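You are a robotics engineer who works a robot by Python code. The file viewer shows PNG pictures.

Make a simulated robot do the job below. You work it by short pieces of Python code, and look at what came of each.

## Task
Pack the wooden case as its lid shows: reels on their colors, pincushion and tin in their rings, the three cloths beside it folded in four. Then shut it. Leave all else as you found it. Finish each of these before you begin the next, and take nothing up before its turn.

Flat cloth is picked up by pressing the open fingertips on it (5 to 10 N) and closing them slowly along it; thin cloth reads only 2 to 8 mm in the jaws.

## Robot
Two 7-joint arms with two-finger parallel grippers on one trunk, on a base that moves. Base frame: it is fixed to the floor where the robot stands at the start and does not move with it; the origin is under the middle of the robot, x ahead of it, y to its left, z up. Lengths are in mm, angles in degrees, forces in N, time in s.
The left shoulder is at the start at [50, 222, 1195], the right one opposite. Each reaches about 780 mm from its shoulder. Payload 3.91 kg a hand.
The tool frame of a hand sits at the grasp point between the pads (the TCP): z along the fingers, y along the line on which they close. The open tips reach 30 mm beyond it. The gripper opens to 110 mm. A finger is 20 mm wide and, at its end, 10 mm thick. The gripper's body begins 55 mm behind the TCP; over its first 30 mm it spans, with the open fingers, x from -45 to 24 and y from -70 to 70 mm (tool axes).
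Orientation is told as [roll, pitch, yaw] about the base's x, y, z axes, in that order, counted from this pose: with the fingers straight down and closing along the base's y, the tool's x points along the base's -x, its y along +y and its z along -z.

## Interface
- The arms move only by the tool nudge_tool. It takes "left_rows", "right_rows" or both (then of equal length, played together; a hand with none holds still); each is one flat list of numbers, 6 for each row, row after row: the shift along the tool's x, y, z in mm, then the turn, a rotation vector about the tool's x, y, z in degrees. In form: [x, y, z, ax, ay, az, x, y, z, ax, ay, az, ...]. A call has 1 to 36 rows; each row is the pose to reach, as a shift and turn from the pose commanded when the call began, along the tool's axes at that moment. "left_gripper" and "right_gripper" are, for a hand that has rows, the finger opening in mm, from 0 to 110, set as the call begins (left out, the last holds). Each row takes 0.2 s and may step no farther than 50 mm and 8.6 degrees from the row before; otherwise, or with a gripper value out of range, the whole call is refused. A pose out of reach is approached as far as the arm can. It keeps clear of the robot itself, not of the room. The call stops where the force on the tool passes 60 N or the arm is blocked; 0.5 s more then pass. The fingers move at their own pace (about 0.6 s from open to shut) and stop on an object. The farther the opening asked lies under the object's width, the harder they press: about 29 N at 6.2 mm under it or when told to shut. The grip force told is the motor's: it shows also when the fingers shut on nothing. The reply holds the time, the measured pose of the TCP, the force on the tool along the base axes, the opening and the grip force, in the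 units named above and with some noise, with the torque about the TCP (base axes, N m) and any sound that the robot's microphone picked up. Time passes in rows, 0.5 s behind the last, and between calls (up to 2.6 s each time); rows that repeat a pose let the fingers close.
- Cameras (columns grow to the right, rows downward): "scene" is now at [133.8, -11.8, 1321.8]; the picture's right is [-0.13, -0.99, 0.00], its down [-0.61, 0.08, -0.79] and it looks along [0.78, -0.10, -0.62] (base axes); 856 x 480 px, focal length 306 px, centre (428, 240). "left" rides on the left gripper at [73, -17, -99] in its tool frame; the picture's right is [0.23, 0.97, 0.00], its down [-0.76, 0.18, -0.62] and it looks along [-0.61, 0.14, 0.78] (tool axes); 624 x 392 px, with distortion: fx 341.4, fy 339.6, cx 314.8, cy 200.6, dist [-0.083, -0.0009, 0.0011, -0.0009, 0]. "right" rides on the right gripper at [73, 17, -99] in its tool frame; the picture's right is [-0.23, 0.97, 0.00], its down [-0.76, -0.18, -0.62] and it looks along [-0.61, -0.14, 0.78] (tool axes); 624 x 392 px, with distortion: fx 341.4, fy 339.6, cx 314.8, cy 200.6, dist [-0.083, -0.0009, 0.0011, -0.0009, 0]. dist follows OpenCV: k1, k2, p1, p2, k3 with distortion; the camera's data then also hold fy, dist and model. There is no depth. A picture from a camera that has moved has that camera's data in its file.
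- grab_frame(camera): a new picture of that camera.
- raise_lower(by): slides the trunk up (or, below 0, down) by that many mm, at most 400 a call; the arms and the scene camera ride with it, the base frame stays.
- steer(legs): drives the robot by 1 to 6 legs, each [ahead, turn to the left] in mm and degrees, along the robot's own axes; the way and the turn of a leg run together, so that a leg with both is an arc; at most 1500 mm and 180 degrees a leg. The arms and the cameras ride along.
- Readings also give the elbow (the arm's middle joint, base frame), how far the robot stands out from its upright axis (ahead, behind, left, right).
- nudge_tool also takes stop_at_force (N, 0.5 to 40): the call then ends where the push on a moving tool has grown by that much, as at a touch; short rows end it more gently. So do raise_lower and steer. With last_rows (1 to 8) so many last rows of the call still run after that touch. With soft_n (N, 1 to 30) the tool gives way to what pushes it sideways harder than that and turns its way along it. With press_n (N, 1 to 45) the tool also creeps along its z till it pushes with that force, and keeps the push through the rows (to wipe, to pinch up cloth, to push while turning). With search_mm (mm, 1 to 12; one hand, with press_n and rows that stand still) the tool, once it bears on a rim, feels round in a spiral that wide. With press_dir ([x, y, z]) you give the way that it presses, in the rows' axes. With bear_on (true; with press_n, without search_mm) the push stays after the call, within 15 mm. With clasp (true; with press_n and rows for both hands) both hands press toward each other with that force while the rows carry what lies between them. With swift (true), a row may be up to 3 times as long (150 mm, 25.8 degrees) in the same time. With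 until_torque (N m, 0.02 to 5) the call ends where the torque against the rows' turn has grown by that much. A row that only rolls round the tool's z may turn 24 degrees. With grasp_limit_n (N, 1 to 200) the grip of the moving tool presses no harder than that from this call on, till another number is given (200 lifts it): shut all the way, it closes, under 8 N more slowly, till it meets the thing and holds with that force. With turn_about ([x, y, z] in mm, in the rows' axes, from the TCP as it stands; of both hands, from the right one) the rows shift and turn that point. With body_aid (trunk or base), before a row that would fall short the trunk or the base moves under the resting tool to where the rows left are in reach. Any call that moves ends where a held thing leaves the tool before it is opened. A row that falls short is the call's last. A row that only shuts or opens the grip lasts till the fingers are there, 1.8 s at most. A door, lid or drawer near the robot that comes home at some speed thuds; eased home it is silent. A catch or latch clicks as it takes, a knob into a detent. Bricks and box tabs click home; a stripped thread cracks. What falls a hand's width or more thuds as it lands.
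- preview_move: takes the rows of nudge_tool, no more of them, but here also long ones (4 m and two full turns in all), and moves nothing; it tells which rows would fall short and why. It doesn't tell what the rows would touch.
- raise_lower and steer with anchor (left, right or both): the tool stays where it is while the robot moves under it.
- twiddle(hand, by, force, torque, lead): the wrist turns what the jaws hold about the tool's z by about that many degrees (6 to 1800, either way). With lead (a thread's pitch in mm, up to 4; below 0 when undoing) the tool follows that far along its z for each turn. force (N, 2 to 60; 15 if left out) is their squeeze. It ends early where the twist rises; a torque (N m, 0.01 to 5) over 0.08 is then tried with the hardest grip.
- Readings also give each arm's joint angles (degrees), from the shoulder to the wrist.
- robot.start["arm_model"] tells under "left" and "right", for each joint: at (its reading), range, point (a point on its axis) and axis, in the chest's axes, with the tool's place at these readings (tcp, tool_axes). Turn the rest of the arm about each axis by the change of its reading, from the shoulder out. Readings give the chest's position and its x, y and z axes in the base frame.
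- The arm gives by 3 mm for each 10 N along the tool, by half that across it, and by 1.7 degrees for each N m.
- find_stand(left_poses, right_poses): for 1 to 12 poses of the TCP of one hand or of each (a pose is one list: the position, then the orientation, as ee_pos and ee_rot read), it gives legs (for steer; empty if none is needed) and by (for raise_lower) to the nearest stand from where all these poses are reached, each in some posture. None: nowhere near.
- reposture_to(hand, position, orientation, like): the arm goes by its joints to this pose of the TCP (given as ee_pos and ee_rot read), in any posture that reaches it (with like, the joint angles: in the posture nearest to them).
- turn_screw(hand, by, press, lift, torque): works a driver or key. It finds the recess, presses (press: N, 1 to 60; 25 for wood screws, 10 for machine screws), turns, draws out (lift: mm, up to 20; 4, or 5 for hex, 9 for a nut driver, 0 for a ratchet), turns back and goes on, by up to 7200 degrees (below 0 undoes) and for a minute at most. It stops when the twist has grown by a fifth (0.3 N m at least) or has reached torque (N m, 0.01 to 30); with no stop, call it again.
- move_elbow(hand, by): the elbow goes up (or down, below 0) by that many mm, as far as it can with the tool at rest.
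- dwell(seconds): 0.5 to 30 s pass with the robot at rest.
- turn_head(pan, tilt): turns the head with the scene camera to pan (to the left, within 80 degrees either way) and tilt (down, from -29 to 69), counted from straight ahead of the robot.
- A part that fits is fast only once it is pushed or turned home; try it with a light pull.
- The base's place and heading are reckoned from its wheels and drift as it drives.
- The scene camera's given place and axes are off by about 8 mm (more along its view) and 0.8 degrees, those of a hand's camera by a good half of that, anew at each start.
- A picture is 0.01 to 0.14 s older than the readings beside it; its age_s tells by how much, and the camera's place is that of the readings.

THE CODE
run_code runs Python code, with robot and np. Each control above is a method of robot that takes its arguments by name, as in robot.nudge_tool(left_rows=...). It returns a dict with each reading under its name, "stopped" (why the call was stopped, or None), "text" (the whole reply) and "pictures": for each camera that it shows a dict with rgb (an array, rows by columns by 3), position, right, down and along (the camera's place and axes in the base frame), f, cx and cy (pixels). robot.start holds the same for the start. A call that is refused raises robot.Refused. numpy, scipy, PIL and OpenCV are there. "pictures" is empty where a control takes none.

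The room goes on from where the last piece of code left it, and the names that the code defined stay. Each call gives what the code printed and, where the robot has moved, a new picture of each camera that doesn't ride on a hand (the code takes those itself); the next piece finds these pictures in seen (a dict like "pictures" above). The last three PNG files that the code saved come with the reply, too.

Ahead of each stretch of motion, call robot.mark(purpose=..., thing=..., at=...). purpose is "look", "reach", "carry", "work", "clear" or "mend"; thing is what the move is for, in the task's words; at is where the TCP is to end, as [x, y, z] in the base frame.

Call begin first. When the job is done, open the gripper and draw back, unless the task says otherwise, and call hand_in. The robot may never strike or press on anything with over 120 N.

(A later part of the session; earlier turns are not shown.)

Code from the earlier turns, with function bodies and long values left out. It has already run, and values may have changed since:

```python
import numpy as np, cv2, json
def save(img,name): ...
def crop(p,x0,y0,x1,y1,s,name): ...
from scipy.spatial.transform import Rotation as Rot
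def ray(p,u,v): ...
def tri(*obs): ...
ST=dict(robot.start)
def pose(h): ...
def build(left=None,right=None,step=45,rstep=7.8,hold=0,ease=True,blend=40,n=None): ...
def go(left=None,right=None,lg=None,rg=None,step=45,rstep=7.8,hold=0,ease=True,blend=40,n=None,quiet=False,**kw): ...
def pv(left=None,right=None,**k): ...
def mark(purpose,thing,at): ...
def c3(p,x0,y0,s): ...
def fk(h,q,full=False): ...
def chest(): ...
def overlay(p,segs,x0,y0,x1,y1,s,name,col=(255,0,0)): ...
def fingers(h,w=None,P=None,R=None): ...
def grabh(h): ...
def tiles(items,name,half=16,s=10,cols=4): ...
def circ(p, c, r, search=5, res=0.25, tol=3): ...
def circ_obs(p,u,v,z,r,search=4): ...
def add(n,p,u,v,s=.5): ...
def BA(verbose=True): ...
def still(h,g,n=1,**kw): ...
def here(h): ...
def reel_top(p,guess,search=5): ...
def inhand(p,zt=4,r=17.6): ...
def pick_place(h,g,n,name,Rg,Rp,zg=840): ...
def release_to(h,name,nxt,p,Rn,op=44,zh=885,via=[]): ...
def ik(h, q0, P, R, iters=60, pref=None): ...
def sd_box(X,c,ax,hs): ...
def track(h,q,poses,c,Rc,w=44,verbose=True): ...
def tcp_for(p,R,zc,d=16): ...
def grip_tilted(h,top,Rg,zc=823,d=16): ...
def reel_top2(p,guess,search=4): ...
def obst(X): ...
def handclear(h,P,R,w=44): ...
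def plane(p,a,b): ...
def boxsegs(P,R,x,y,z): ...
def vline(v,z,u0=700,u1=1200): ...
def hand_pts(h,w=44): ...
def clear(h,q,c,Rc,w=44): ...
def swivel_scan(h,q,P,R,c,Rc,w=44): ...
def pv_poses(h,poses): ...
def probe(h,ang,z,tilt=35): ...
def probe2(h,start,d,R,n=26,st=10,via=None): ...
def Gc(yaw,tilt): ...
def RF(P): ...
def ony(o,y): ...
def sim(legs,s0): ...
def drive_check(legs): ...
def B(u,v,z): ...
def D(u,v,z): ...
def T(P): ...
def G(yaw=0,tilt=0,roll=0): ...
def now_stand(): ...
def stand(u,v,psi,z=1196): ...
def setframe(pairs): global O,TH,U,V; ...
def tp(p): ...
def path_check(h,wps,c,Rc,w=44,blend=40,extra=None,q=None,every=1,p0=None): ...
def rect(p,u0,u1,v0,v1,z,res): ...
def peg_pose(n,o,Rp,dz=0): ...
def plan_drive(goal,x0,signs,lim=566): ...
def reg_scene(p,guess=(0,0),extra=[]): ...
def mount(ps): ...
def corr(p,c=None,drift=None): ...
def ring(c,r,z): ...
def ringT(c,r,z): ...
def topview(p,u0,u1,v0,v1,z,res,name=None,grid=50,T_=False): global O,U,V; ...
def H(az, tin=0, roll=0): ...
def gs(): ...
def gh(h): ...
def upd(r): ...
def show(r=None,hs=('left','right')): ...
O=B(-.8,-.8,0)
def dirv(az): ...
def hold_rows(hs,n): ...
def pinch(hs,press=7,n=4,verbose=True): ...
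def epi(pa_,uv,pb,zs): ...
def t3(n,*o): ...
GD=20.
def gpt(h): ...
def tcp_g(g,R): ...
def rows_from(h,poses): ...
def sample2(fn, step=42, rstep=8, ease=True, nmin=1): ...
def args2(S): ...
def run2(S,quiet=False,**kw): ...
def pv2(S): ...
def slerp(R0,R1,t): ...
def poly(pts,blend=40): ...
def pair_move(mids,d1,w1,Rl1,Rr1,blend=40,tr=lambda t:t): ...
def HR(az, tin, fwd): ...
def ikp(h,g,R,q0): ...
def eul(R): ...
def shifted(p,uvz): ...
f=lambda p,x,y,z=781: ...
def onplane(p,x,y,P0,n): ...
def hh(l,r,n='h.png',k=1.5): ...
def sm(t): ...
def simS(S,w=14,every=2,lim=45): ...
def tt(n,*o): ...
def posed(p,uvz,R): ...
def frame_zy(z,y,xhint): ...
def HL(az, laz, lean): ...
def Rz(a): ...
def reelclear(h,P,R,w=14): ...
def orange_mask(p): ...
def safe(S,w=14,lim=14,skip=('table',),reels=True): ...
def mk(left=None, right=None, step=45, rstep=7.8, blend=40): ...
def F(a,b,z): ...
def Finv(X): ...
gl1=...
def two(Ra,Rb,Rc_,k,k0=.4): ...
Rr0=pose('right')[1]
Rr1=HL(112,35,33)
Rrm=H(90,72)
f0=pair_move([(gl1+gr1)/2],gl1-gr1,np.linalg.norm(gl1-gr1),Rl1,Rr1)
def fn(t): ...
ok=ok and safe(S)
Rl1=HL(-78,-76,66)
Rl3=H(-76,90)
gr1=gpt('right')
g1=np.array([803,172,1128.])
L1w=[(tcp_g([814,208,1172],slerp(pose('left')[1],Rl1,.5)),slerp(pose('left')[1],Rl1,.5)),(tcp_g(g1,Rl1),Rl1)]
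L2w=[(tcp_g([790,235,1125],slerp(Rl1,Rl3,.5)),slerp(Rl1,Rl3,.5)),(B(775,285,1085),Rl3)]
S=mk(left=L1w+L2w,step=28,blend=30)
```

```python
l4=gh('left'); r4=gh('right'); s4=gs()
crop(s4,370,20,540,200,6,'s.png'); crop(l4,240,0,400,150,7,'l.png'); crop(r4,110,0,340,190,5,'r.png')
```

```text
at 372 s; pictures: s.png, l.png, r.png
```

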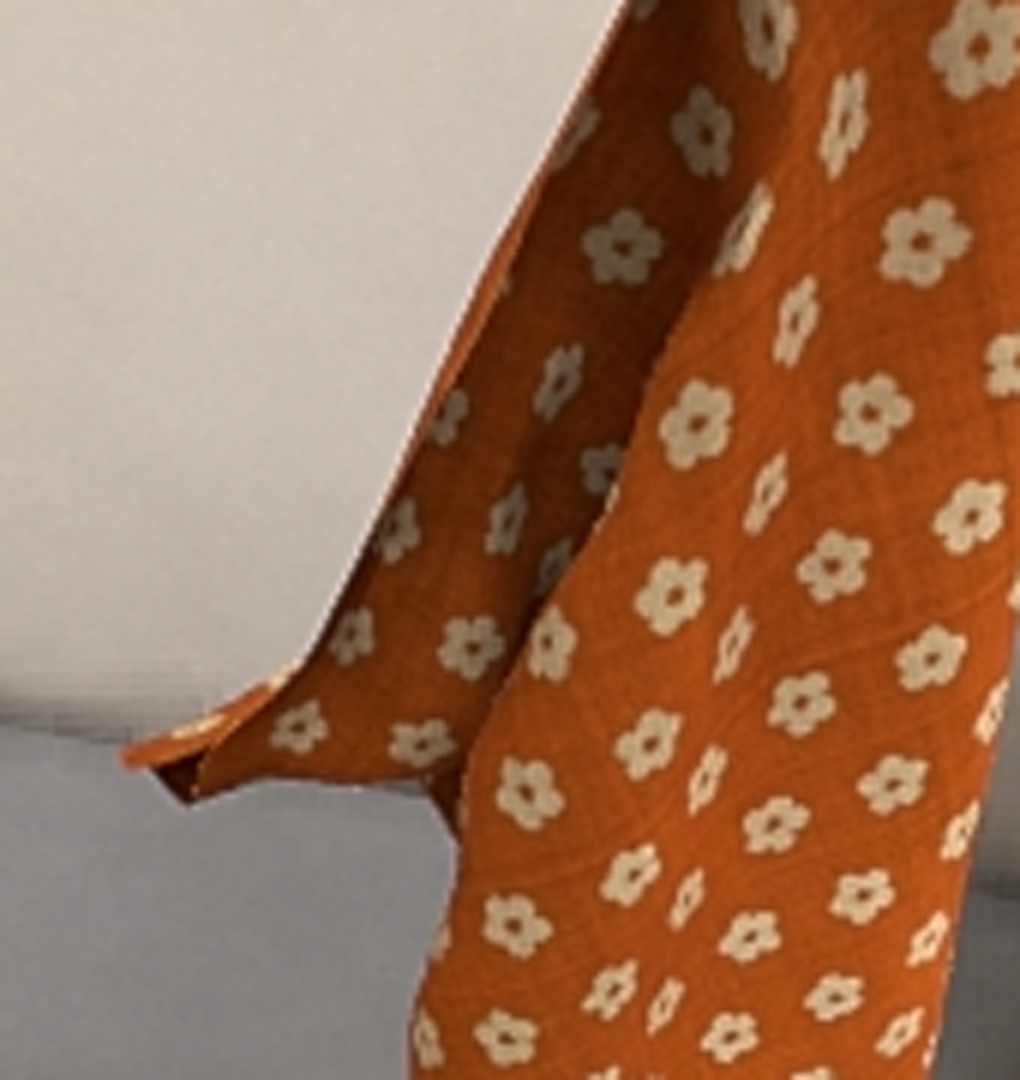

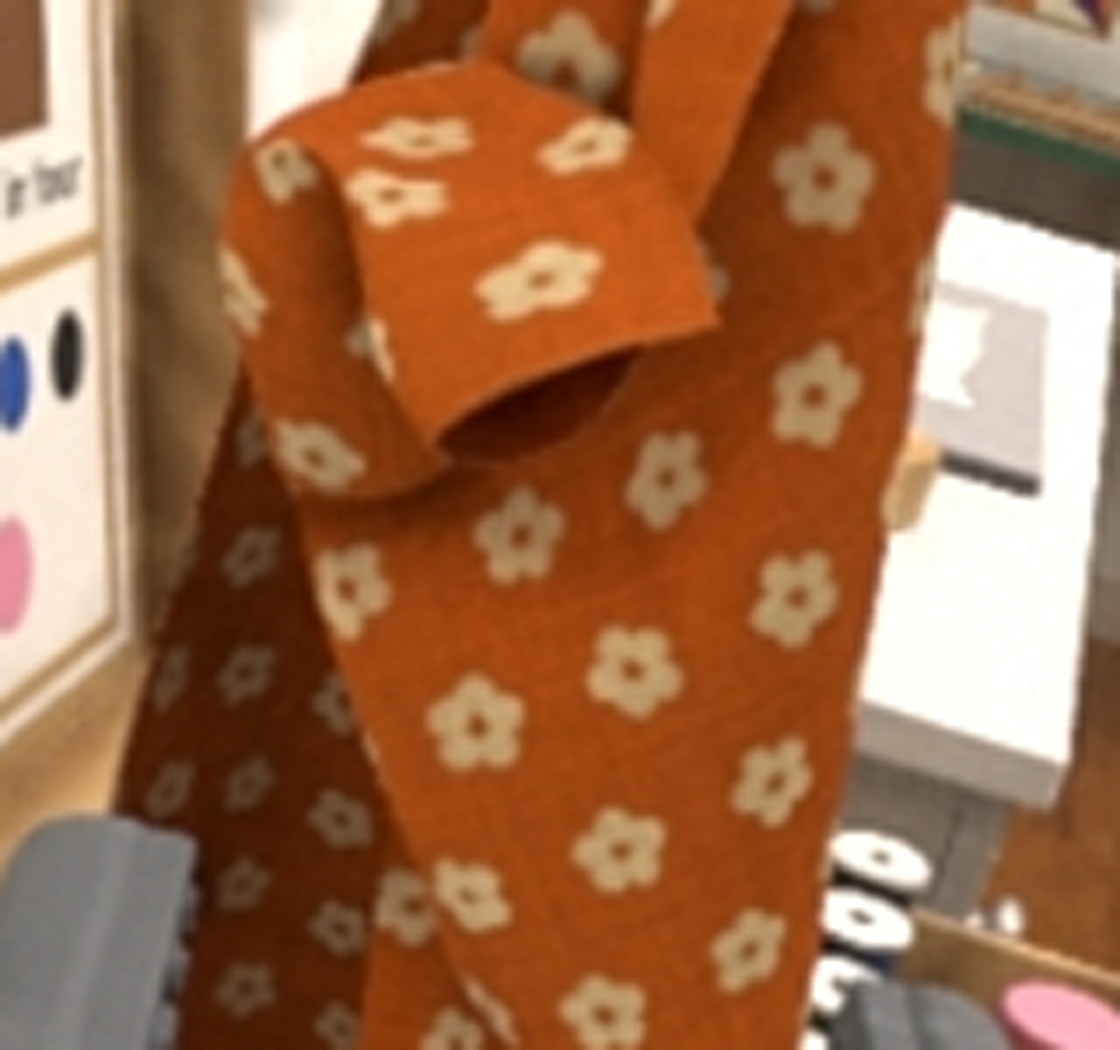

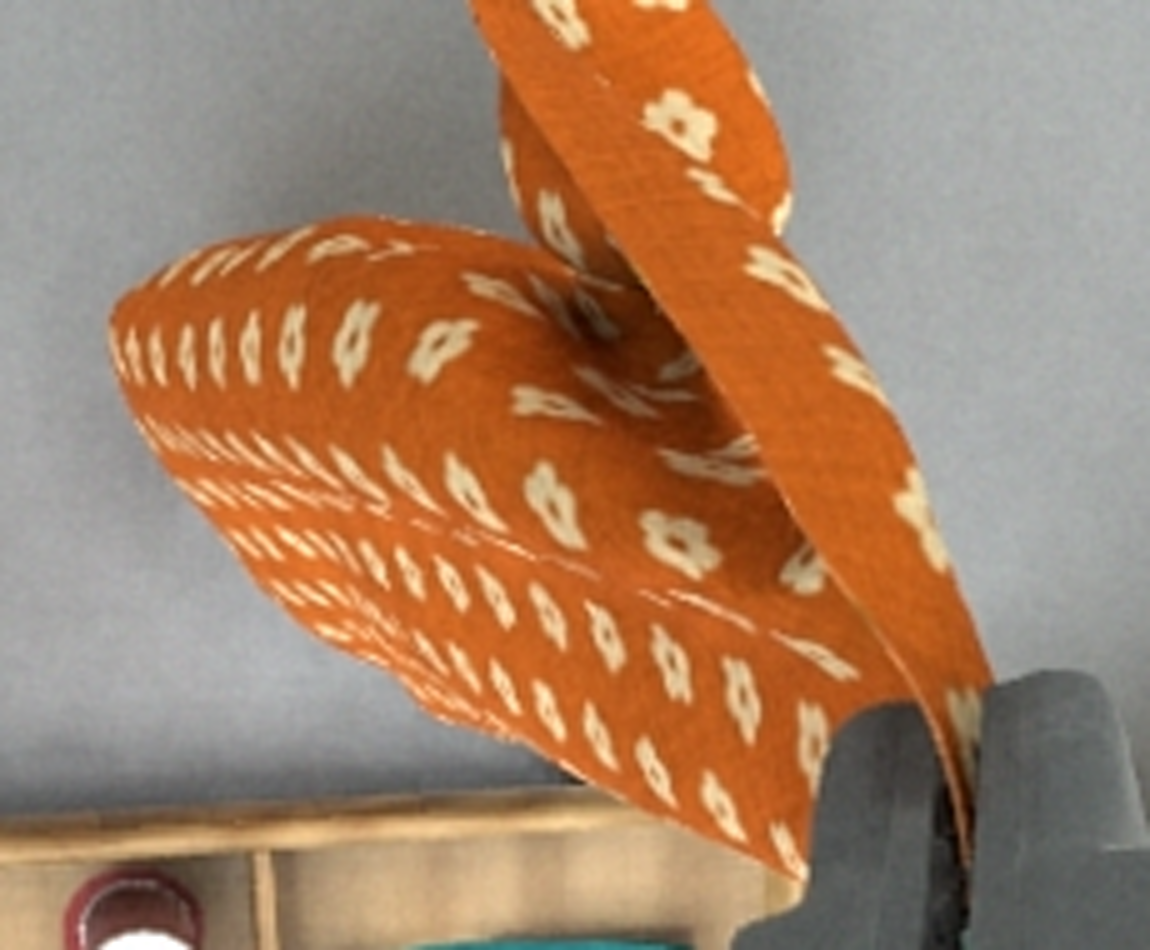

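```python
L=c3(corr(l4),240,0,7); Sx=c3(corr(s4),370,20,6); Rr_=c3(corr(r4),110,0,5)
cands={'corner':((718,322),[(122,755),(128,770),(190,803),(205,750),(300,660)]),'kink':((440,435),[(122,755),(128,770),(190,803),(150,768)]),'flower':((540,278),[(195,728),(280,685)]),'flowerR':((587,145),[(195,728),(280,685)]),'loop':((640,350),[(205,750),(190,803),(240,725)]),'loopbottom':((500,465),[(190,803),(150,768)]),'edge up':((700,225),[(300,665),(275,700),(330,620)])}
for n,(a,bs) in cands.items():
    for b in bs:
        X,e=tri(L(*a),Sx(*b)); print(n,b,T(X).round(1),e)
crop(s4,385,120,450,170,16,'s.png')
```

```text
corner (122, 755) [ 792.4  153.7 1108.8] [1.2, 1.2]
corner (128, 770) [ 791.8  152.2 1107.6] [0.0, 0.0]
corner (190, 803) [ 792.2  140.3 1104. ] [1.3, 1.3]
corner (205, 750) [ 795.5  139.4 1107.6] [3.6, 3.6]
corner (300, 660) [ 802.6  125.8 1112.8] [13.3, 13.3]
kink (122, 755) [ 813.4  162.4 1093. ] [0.1, 0.1]
kink (128, 770) [ 813.   160.9 1091.5] [1.1, 1.1]
kink (190, 803) [ 814.6  148.5 1086.8] [2.6, 2.6]
kink (150, 768) [ 814.3  156.9 1091. ] [0.4, 0.4]
flower (195, 728) [ 810.3  145.4 1105.2] [0.2, 0.2]
flower (280, 685) [ 816.2  131.5 1106.7] [5.3, 5.3]
flowerR (195, 728) [ 806.3  142.7 1114.1] [4.7, 4.7]
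flowerR (280, 685) [ 812.   128.9 1115.9] [0.4, 0.4]
loop (205, 750) [ 801.8  141.6 1103.1] [3.2, 3.2]
loop (190, 803) [ 798.5  142.5 1099.4] [1.8, 1.8]
loop (240, 725) [ 804.3  136.2 1104.3] [6.2, 6.2]
loopbottom (190, 803) [ 809.9  147.5 1087.4] [0.0, 0.0]
loopbottom (150, 768) [ 809.7  156.  1091.5] [2.1, 2.1]
edge up (300, 665) [ 804.   124.5 1117. ] [8.2, 8.2]
edge up (275, 700) [ 801.6  127.8 1114.8] [4.7, 4.7]
edge up (330, 620) [ 806.8  120.6 1120. ] [12.4, 12.4]
at 372 s; pictures: s.png
```

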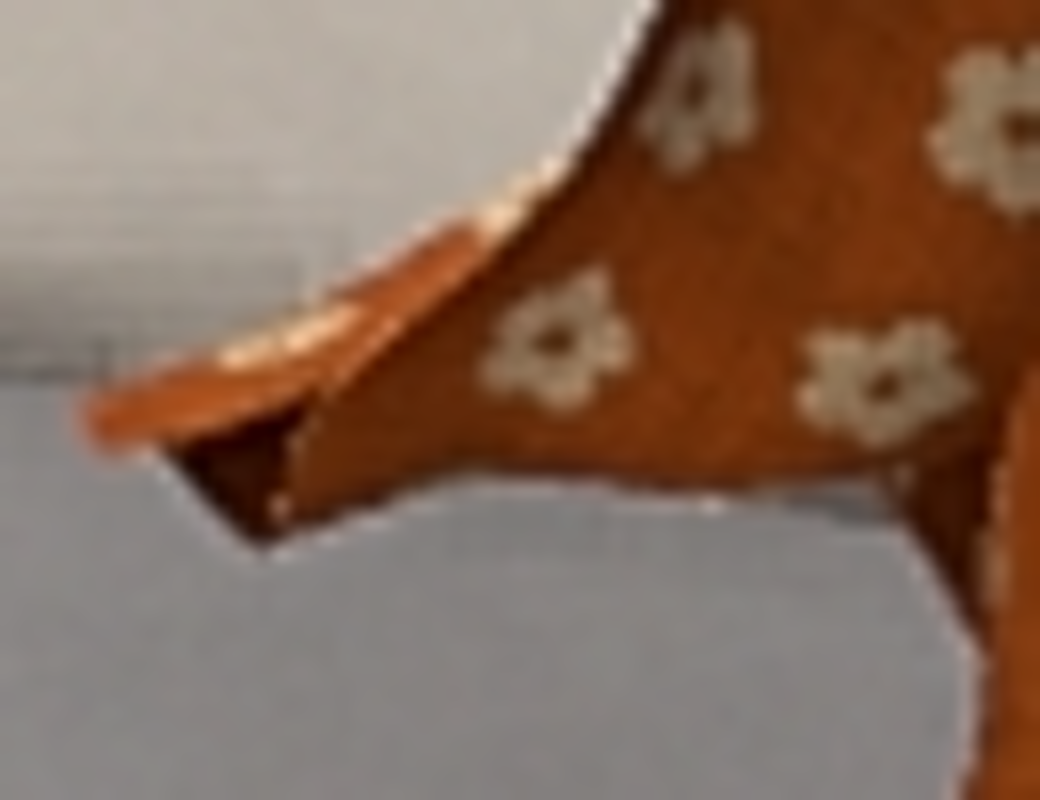

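```python
Wc=np.array([792,152.5,1108.]); e_s=np.array([.75,.32,-.57]); e_l=np.array([.63,-.73,.25]); n1=np.cross(e_l,e_s); n1/=np.linalg.norm(n1)
gr0=gpt('right'); rot=-28; gr1=np.array([838,38,1268.]); Q=Rot.from_euler('z',rot,degrees=True)
W1=gr1+Q.apply(Wc-gr0); zt=Q.apply(e_l*.82+e_s*.4); zt/=np.linalg.norm(zt)
RG=frame_zy(zt,Q.apply(n1),Q.apply(e_l-e_s)); z_=T(O+RG[:,2]); print(W1.round(),z_.round(2),T(O+RG[:,0]).round(2))
Rr1=HL(112+rot,15,30)
c,Rc=chest(); print(ikp('left',W1,RG,np.array(ST['left_joint angles']))[:3])
r=pv(left=[(tcp_g(W1-z_*60,RG),RG),(tcp_g(W1,RG),RG)],right=[(tcp_g(gr1,Rr1),Rr1)])
# and the roll afterwards
ws=[(tcp_g(W1-z_*60,RG),RG),(tcp_g(W1,RG),RG)]
for a in(60,120,180,230):
    R_=RG@Rot.from_euler('z',-a,degrees=True).as_matrix(); ws.append((tcp_g(W1,R_),R_)); print(a,T(O+R_[:,0]).round(2))
q=path_check('left',ws,c,Rc)
```

```text
[ 876.  144. 1109.] [ 0.5 -0.8 -0. ] [-0.6 -0.4  0.7]
(array([   9. ,   78.4,  -26.3,  127.1,    9.5,   10. , -169. ]), np.float64(0.0015809805458780063), array([ 563.8,  525.7, 1152. ]))
left hand would fall short: row 9, 10 (row 9: joint 3, 7 at its end (1 is at the shoulder); short by 34.0 mm and 0.0 degrees; another posture of the arm reaches the last pose; with body_aid the robot looks for a place from which the rows are in reach)
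60 [0.2 0.1 1. ]
120 [0.8 0.5 0.3]
180 [ 0.6  0.4 -0.7]
230 [-0.  0. -1.]
  ik [ 828.  218. 1107.] 0.028 [ 127.  105. -144.  128.   -3.   24. -153.]
  ik [ 836.  207. 1109.] 0.058 [ 126.  101. -144.  129.   11.   20. -169.]
  ik [ 849.  186. 1110.] 0.292 [ 127.   93. -144.  129.   30.   18. -169.]
  ik [ 863.  165. 1109.] 0.555 [  89.   86. -111.  127.   46.   17. -169.]
  ik [ 865.  161. 1109.] 0.368 [  47.   84.  -67.  126.   38.   14. -169.]
  end q [ 52.  84. -74. 127.  50.  14.  24.] elbow [ 578.  528. 1191.]
at 372 s; pictures: scene
```

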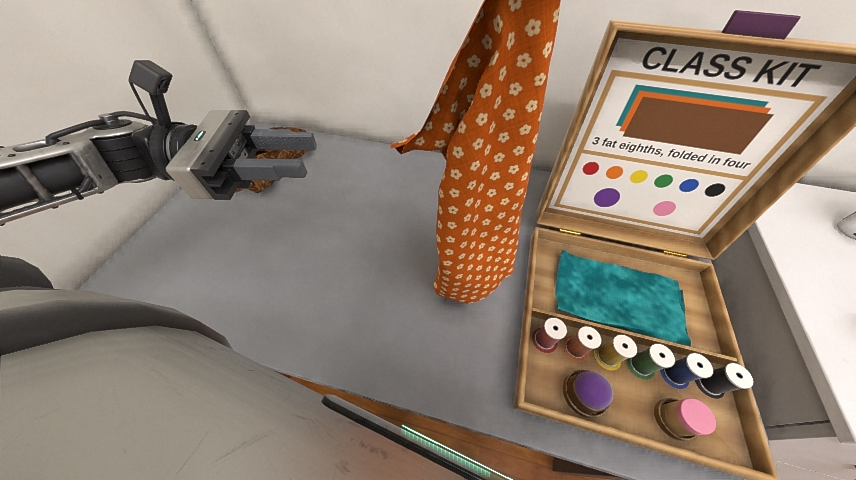

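```python
for rot,gr1,kl,dz,roll,laz in((-36,(835,30,1268),.9,0,0,15),(-36,(835,30,1268),.9,-.15,10,15),(-42,(825,25,1268),.9,-.1,10,15)):
    gr1=np.array(gr1,float); Q=Rot.from_euler('z',rot,degrees=True)
    W1=gr1+Q.apply(Wc-gr0); zt=Q.apply(e_l*kl+e_s*.3)+[0,0,dz]; zt/=np.linalg.norm(zt)
    RG=frame_zy(zt,Q.apply(n1),Q.apply(e_l-e_s))@Rot.from_euler('z',-roll,degrees=True).as_matrix(); z_=T(O+RG[:,2]); print(rot,W1.round(),z_.round(2),T(O+RG[:,0]).round(2))
    Rr1=HL(112+rot,laz,28)
    print(ikp('left',W1,RG,np.array(ST['left_joint angles']))[:3])
    r=pv(left=[(tcp_g(W1-z_*60,RG),RG),(tcp_g(W1,RG),RG)],right=[(tcp_g(gr1,Rr1),Rr1)])
```

```text
-36 [ 887.  130. 1109.] [ 0.3 -0.9  0.1] [-0.7 -0.2  0.7]
(array([  46.9,   75.3,  -65.1,  113.6,   11.3,   30. , -169. ]), np.float64(0.0019680835146696583), array([ 607.8,  513.4, 1159.5]))
every row is in reach
-36 [ 887.  130. 1109.] [ 0.3 -0.9 -0.1] [-0.6 -0.3  0.8]
(array([ 114.5,   73.7, -136.2,  115.9,   30. ,   28.8, -169. ]), np.float64(0.001995702296125773), array([ 627.7,  509.4, 1243.8]))
every row is in reach
-42 [ 887.  119. 1109.] [ 0.2 -1.  -0.1] [-0.6 -0.2  0.8]
(array([ 108.2,   69.8, -131.6,  110.6,   29.3,   37. , -169. ]), np.float64(0.0018733939662811416), array([ 647.9,  498.9, 1240.9]))
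every row is in reach
at 372 s; pictures: scene
```

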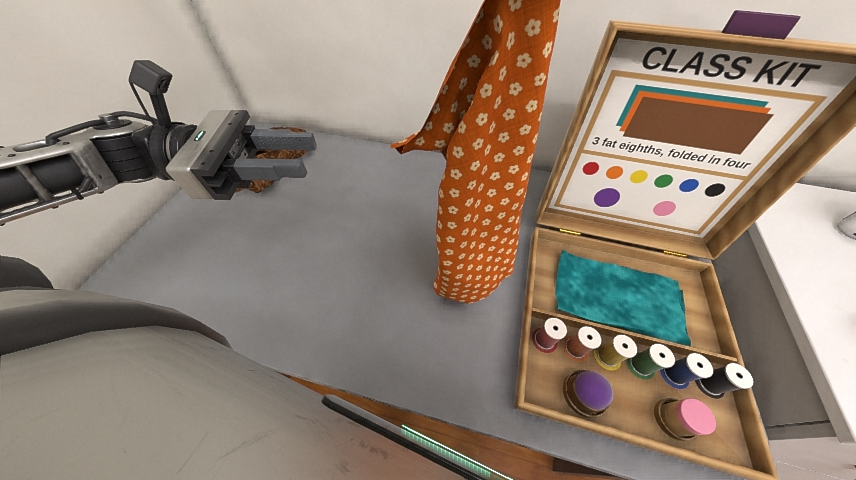

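```python
rot=-36; gr1=np.array([828,35,1268.]); Q=Rot.from_euler('z',rot,degrees=True)
W1=gr1+Q.apply(Wc-gr0); zt=Q.apply(e_l*.9+e_s*.3); zt/=np.linalg.norm(zt)
RG=frame_zy(zt,Q.apply(n1),Q.apply(e_l-e_s))@Rot.from_euler('z',-12,degrees=True).as_matrix(); z_=T(O+RG[:,2]); Rr1=HL(112+rot,15,28)
S=mk(left=[(tcp_g(W1-z_*75,RG),RG)],right=[(tcp_g(gr1,Rr1),Rr1)],step=22,rstep=5)
if pv2(S) and safe(S,w=40):
    mark('mend','orange cloth',tcp_g(W1,RG)); r=run2(S,left_gripper=18.)
    l4=gh('left'); r4=gh('right'); s4=gs(); hh(l4,r4)
```

```text
9 rows: every row is in reach
clearance {}
left uvz [ 850.3  223.9 1102.7] F [-1.   6.7 -1.2] w 17.9 g 0.1 elb [ 559.  534. 1210.] q [105, 89, -130, 113, 20, 45, -164]
right uvz [ 818.8   33.1 1285.6] F [ 1.7 -1.2  0. ] w 1.6 g 15.3 elb [ 579. -233. 1480.] q [153, 7, -114, 94, -50, 62, -10]
t 374.0 chest z 1217.5
at 374 s; pictures: scene, h.png
```

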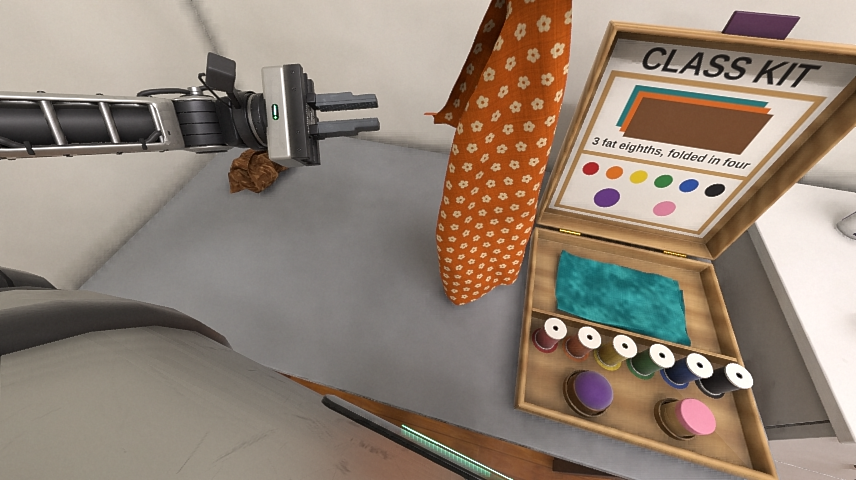

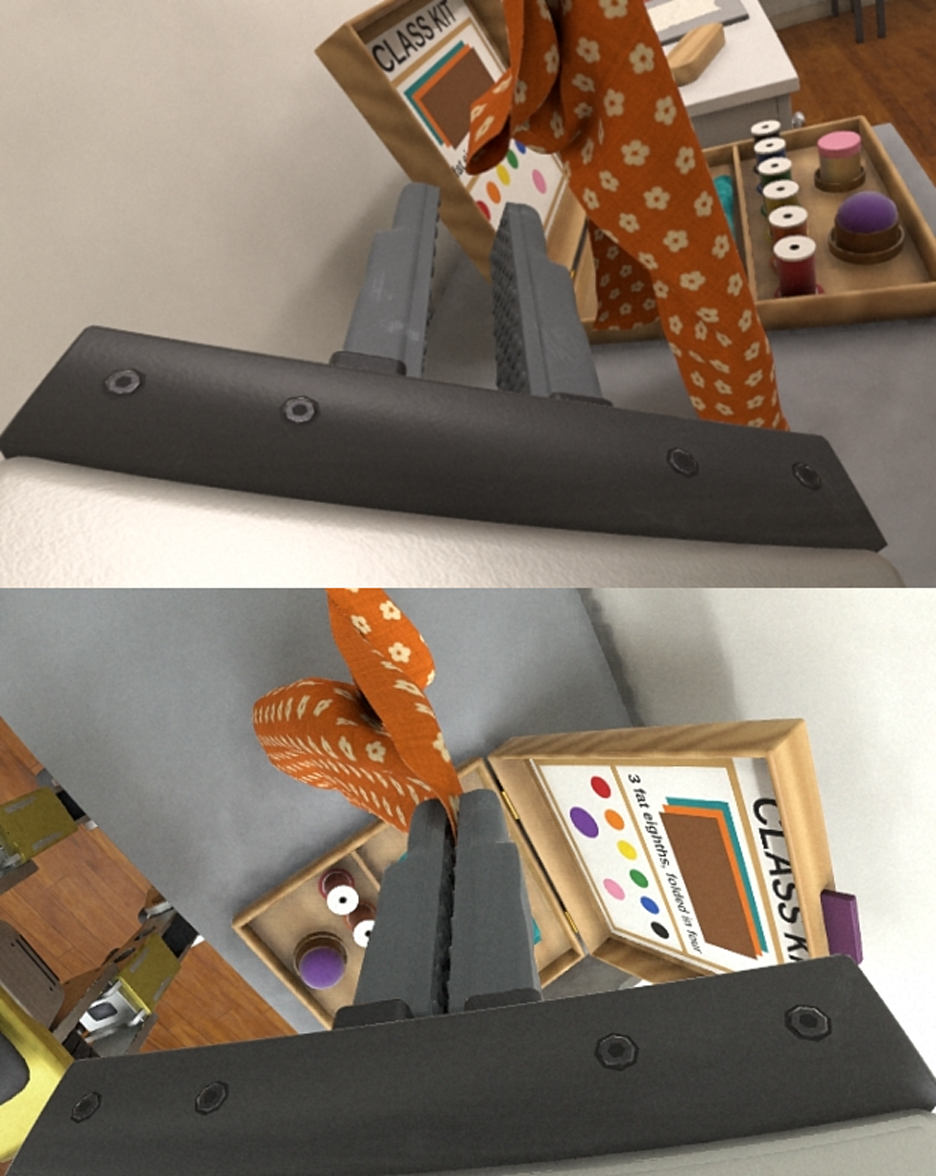

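```python
import inspect
s1=gs(); l1=gh('left'); r1=gh('right')
show()
save(cv2.resize(s1['rgb'],None,fx=1.5,fy=1.5,interpolation=cv2.INTER_CUBIC),'s.png')
crop(s1,360,40,500,180,6,'sc.png')
save(cv2.resize(l1['rgb'],None,fx=2,fy=2,interpolation=cv2.INTER_CUBIC),'l.png')
```

```text
left uvz [ 850.3  223.9 1102.7] F [-1.   6.7 -1.2] w 17.9 g 0.1 elb [ 559.  534. 1210.] q [105, 89, -130, 113, 20, 45, -164]
right uvz [ 818.8   33.1 1285.6] F [ 1.7 -1.2  0. ] w 1.6 g 15.3 elb [ 579. -233. 1480.] q [153, 7, -114, 94, -50, 62, -10]
t 374.0 chest z 1217.5
at 377 s; pictures: s.png, sc.png, l.png
```

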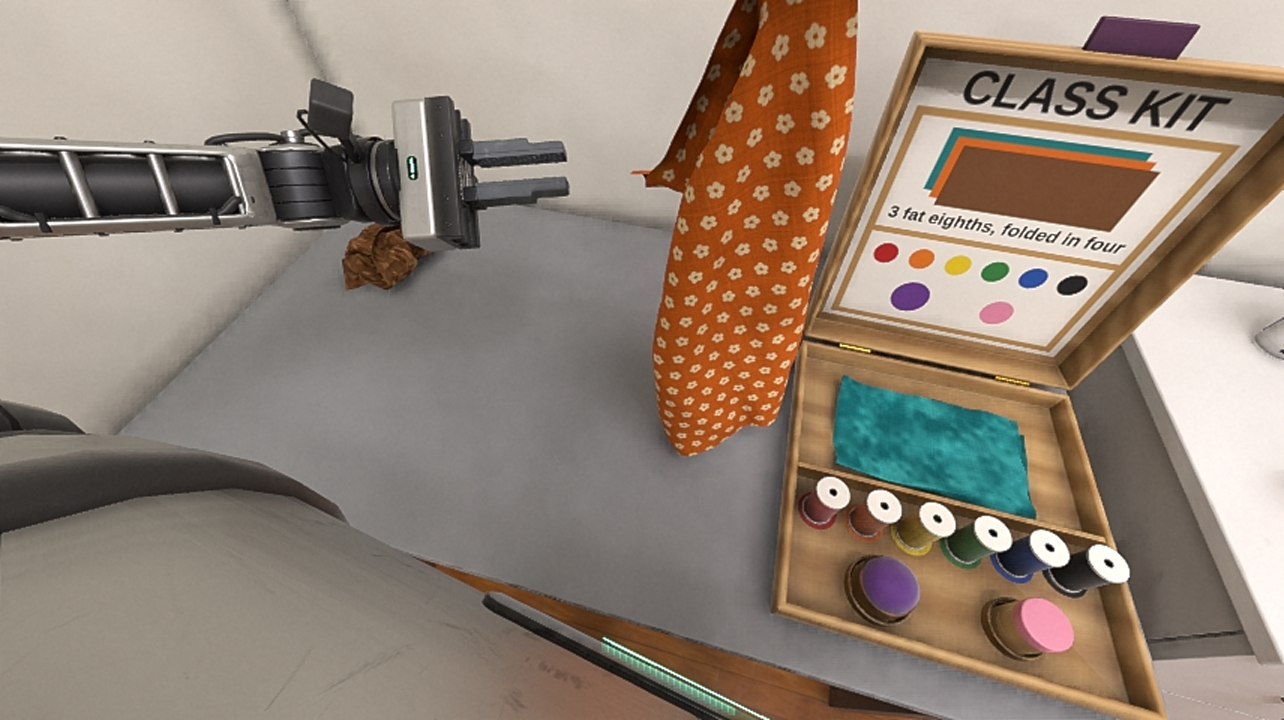

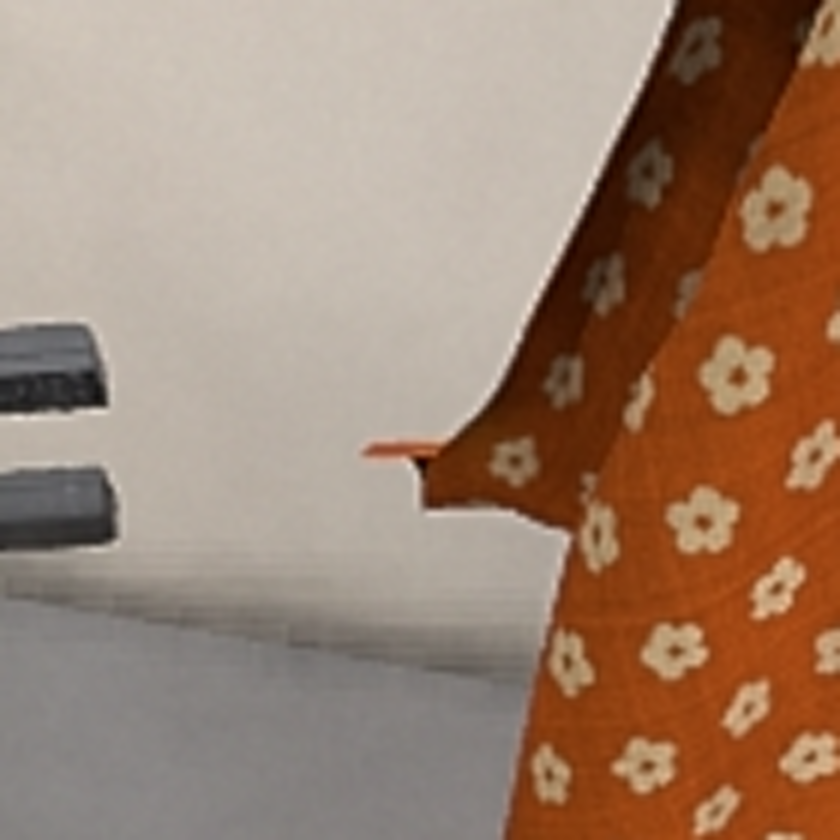

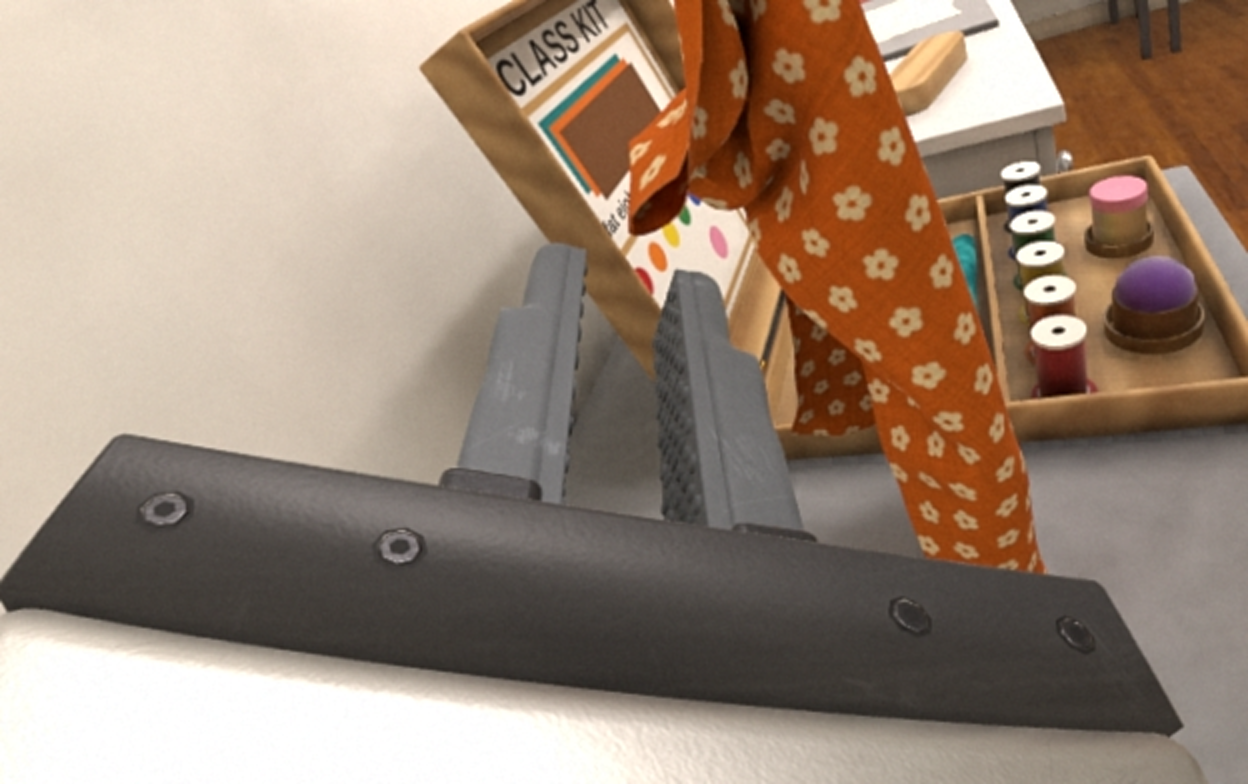

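```python
l1=gh('left'); s1=gs()
crop(l1,295,20,385,130,9,'lc.png')
crop(s1,410,90,470,140,16,'sc.png')
save(cv2.resize(r1['rgb'],None,fx=2,fy=2,interpolation=cv2.INTER_CUBIC),'r.png')
```

```text
at 377 s; pictures: lc.png, sc.png, r.png
```

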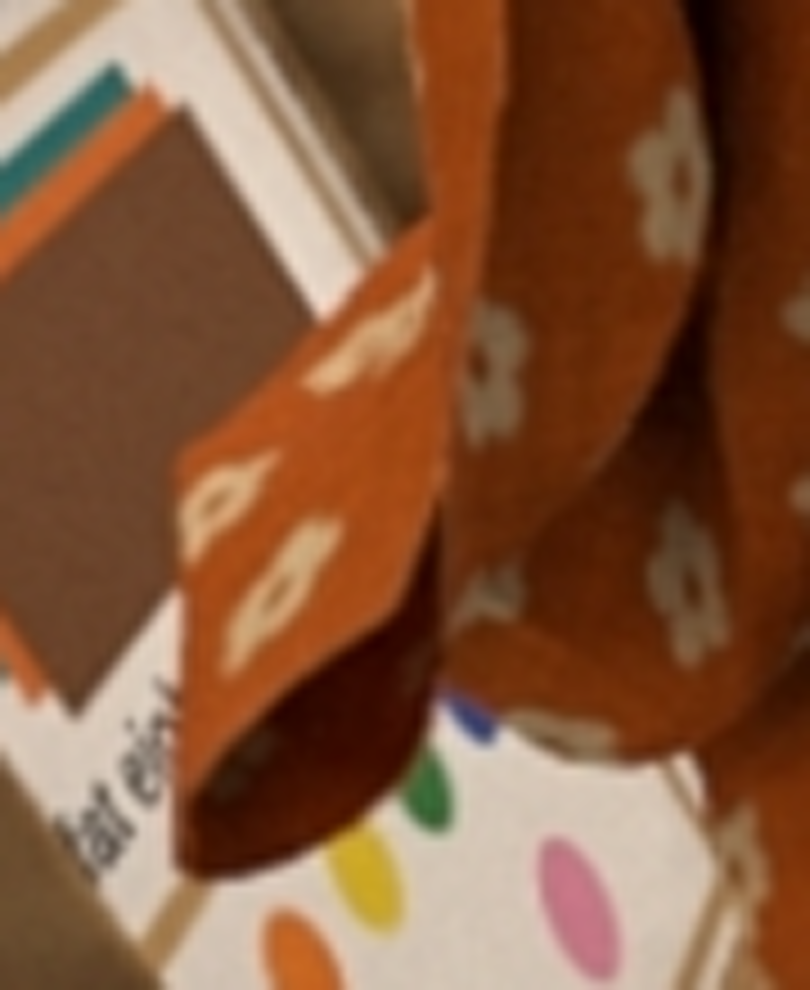

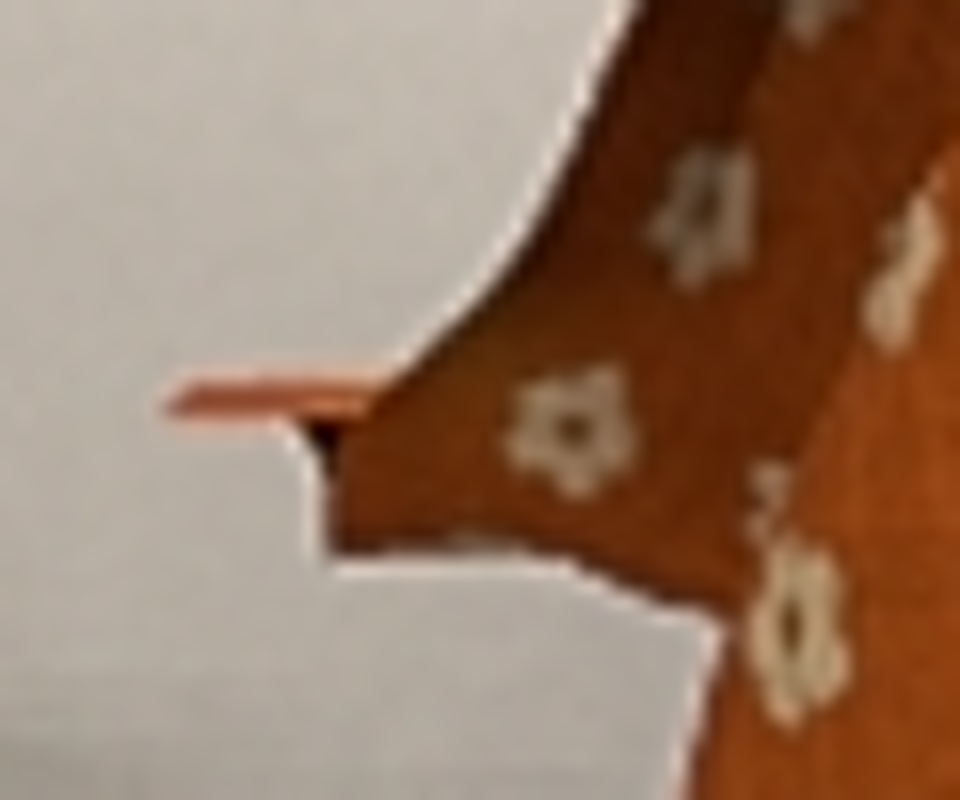

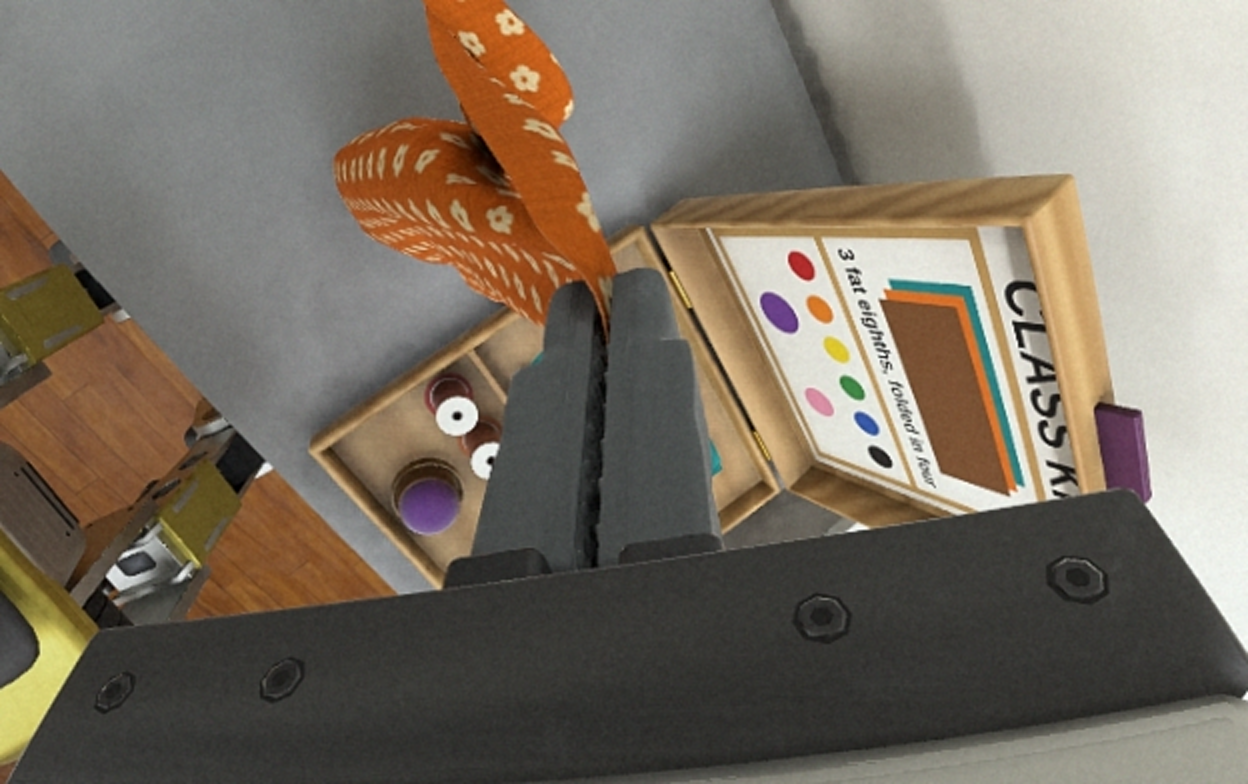

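```python
L=c3(l1,295,20,9); Sx=c3(s1,410,90,16)
tip=tt('tip',L(390,605),Sx(165,405))
pb=tt('bottom',L(350,835),Sx(330,555))
pf=tt('far',L(185,820),Sx(285,420))
pn=tt('near',L(440,560),Sx(345,430))
P,R=pose('left')
for n,p in(('tip',tip),('bot',pb),('far',pf),('near',pn)): print(n,(R.T@(B(*p)-P)).round(1))
print('axes',[T(O+R[:,i]*100)/100 for i in range(3)],GD)
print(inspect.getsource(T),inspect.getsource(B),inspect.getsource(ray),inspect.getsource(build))
```

```text
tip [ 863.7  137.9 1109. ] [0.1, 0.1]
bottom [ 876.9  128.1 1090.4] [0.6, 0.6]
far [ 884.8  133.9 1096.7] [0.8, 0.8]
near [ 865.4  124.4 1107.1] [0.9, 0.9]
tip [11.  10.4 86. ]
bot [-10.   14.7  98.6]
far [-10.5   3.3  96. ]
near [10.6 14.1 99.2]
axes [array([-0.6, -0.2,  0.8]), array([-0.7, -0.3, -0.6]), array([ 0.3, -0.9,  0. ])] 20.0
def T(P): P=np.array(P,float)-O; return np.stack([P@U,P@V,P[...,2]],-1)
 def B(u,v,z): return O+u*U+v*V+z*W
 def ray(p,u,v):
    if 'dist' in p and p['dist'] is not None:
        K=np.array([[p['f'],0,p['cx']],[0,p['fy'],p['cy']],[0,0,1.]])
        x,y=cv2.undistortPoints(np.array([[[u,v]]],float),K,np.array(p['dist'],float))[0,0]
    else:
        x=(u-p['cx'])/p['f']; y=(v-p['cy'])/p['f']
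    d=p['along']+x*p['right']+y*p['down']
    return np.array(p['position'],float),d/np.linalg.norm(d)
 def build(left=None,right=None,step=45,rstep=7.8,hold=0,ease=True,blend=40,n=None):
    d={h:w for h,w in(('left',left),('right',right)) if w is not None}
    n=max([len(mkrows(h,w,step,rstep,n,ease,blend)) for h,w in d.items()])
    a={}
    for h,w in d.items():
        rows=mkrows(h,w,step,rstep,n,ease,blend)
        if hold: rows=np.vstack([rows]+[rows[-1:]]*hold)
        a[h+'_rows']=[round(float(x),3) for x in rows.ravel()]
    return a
at 377 s; pictures: none, as the robot has not moved
```

```python
P,R=pose('left')
Pt=P+R@np.array([5,8.5,64.])
S=mk(left=[(Pt,R)],step=22)
ok=safe(S,18); print(ok,len(S['left']))
if ok:
    mark('reach','orange cloth',Pt)
    run2(S)
    l2=gh('left'); s2=gs()
    overlay(l2,fingers('left')+[[B(*tip)]],250,60,400,210,6,'lc.png')
    overlay(s2,fingers('left')+[[B(*tip)]],380,80,470,150,11,'sc.png')
```

```text
clearance {}
True 5
left uvz [ 861.9  160.5 1105. ] F [-0.7  7.1 -1.5] w 17.9 g 0.0 elb [ 601.  521. 1201.] q [80, 80, -104, 117, 28, 34, -172]
t 378.0 chest z 1216.8
at 378 s; pictures: scene, lc.png, sc.png
```

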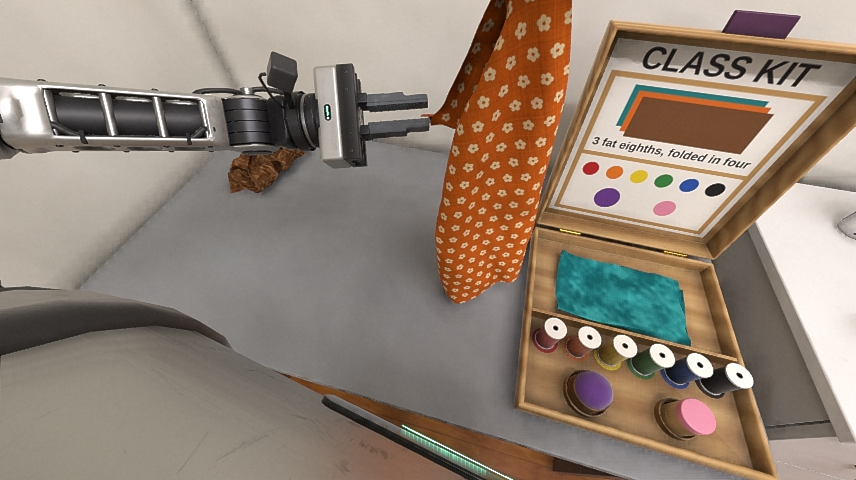

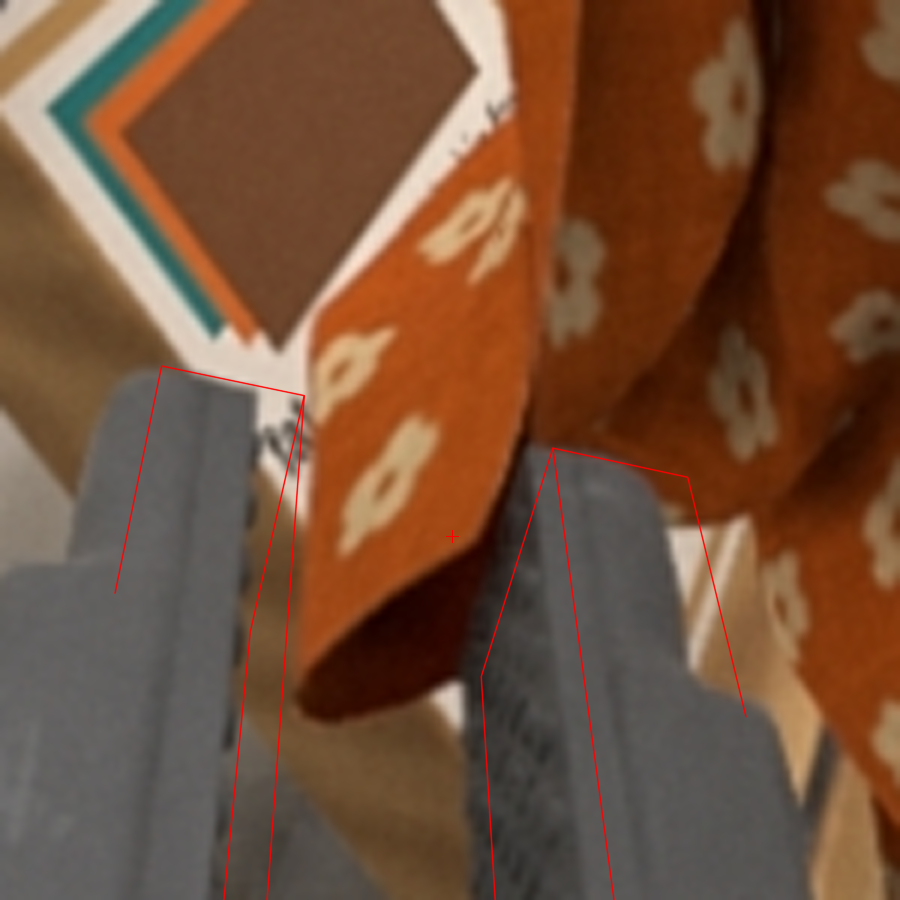

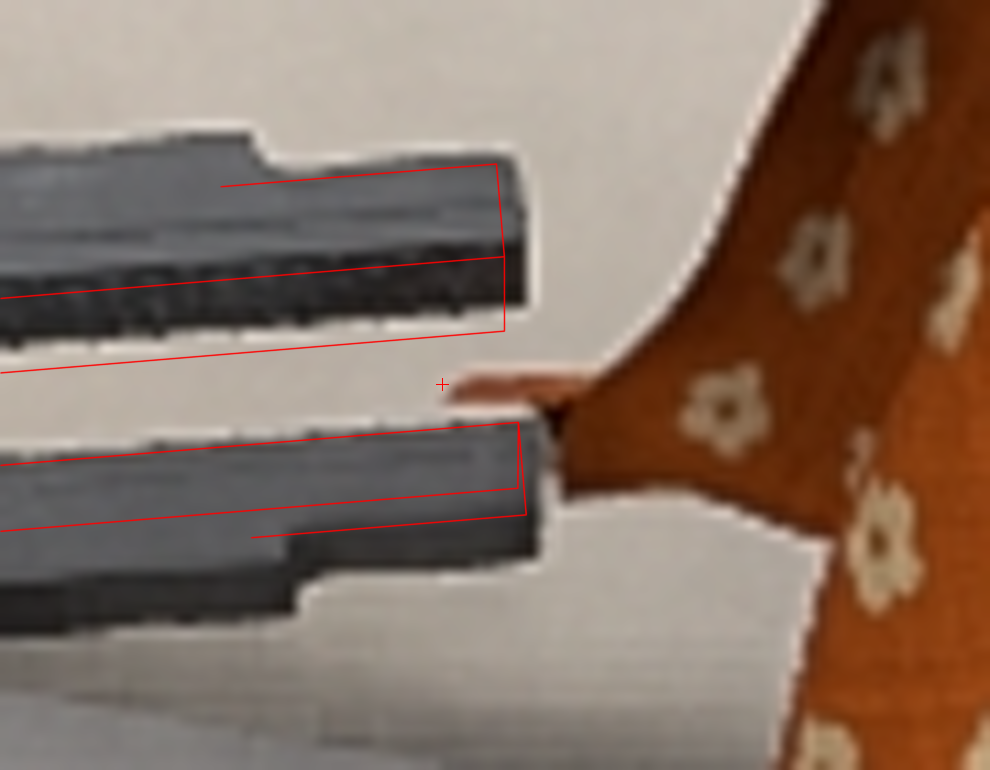

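```python
rows=[-1.5,0.5,2.5,0,0,0]*7
mark('reach','orange cloth',P+R@np.array([3.5,9,66.5]))
r=upd(robot.nudge_tool(left_rows=rows,left_gripper=0,grasp_limit_n=15)); show(r,['left'])
l2=gh('left'); s2=gs()
crop(l2,250,40,400,190,6,'lc.png')
crop(s2,380,80,470,150,11,'sc.png')
```

```text
left uvz [ 862.6  157.8 1103.3] F [-0.1  6.4 -0.9] w 1.6 g 14.3 elb [ 605.  520. 1199.] q [80, 80, -104, 117, 29, 34, -173]
t 379.5 chest z 1216.8
at 380 s; pictures: scene, lc.png, sc.png
```

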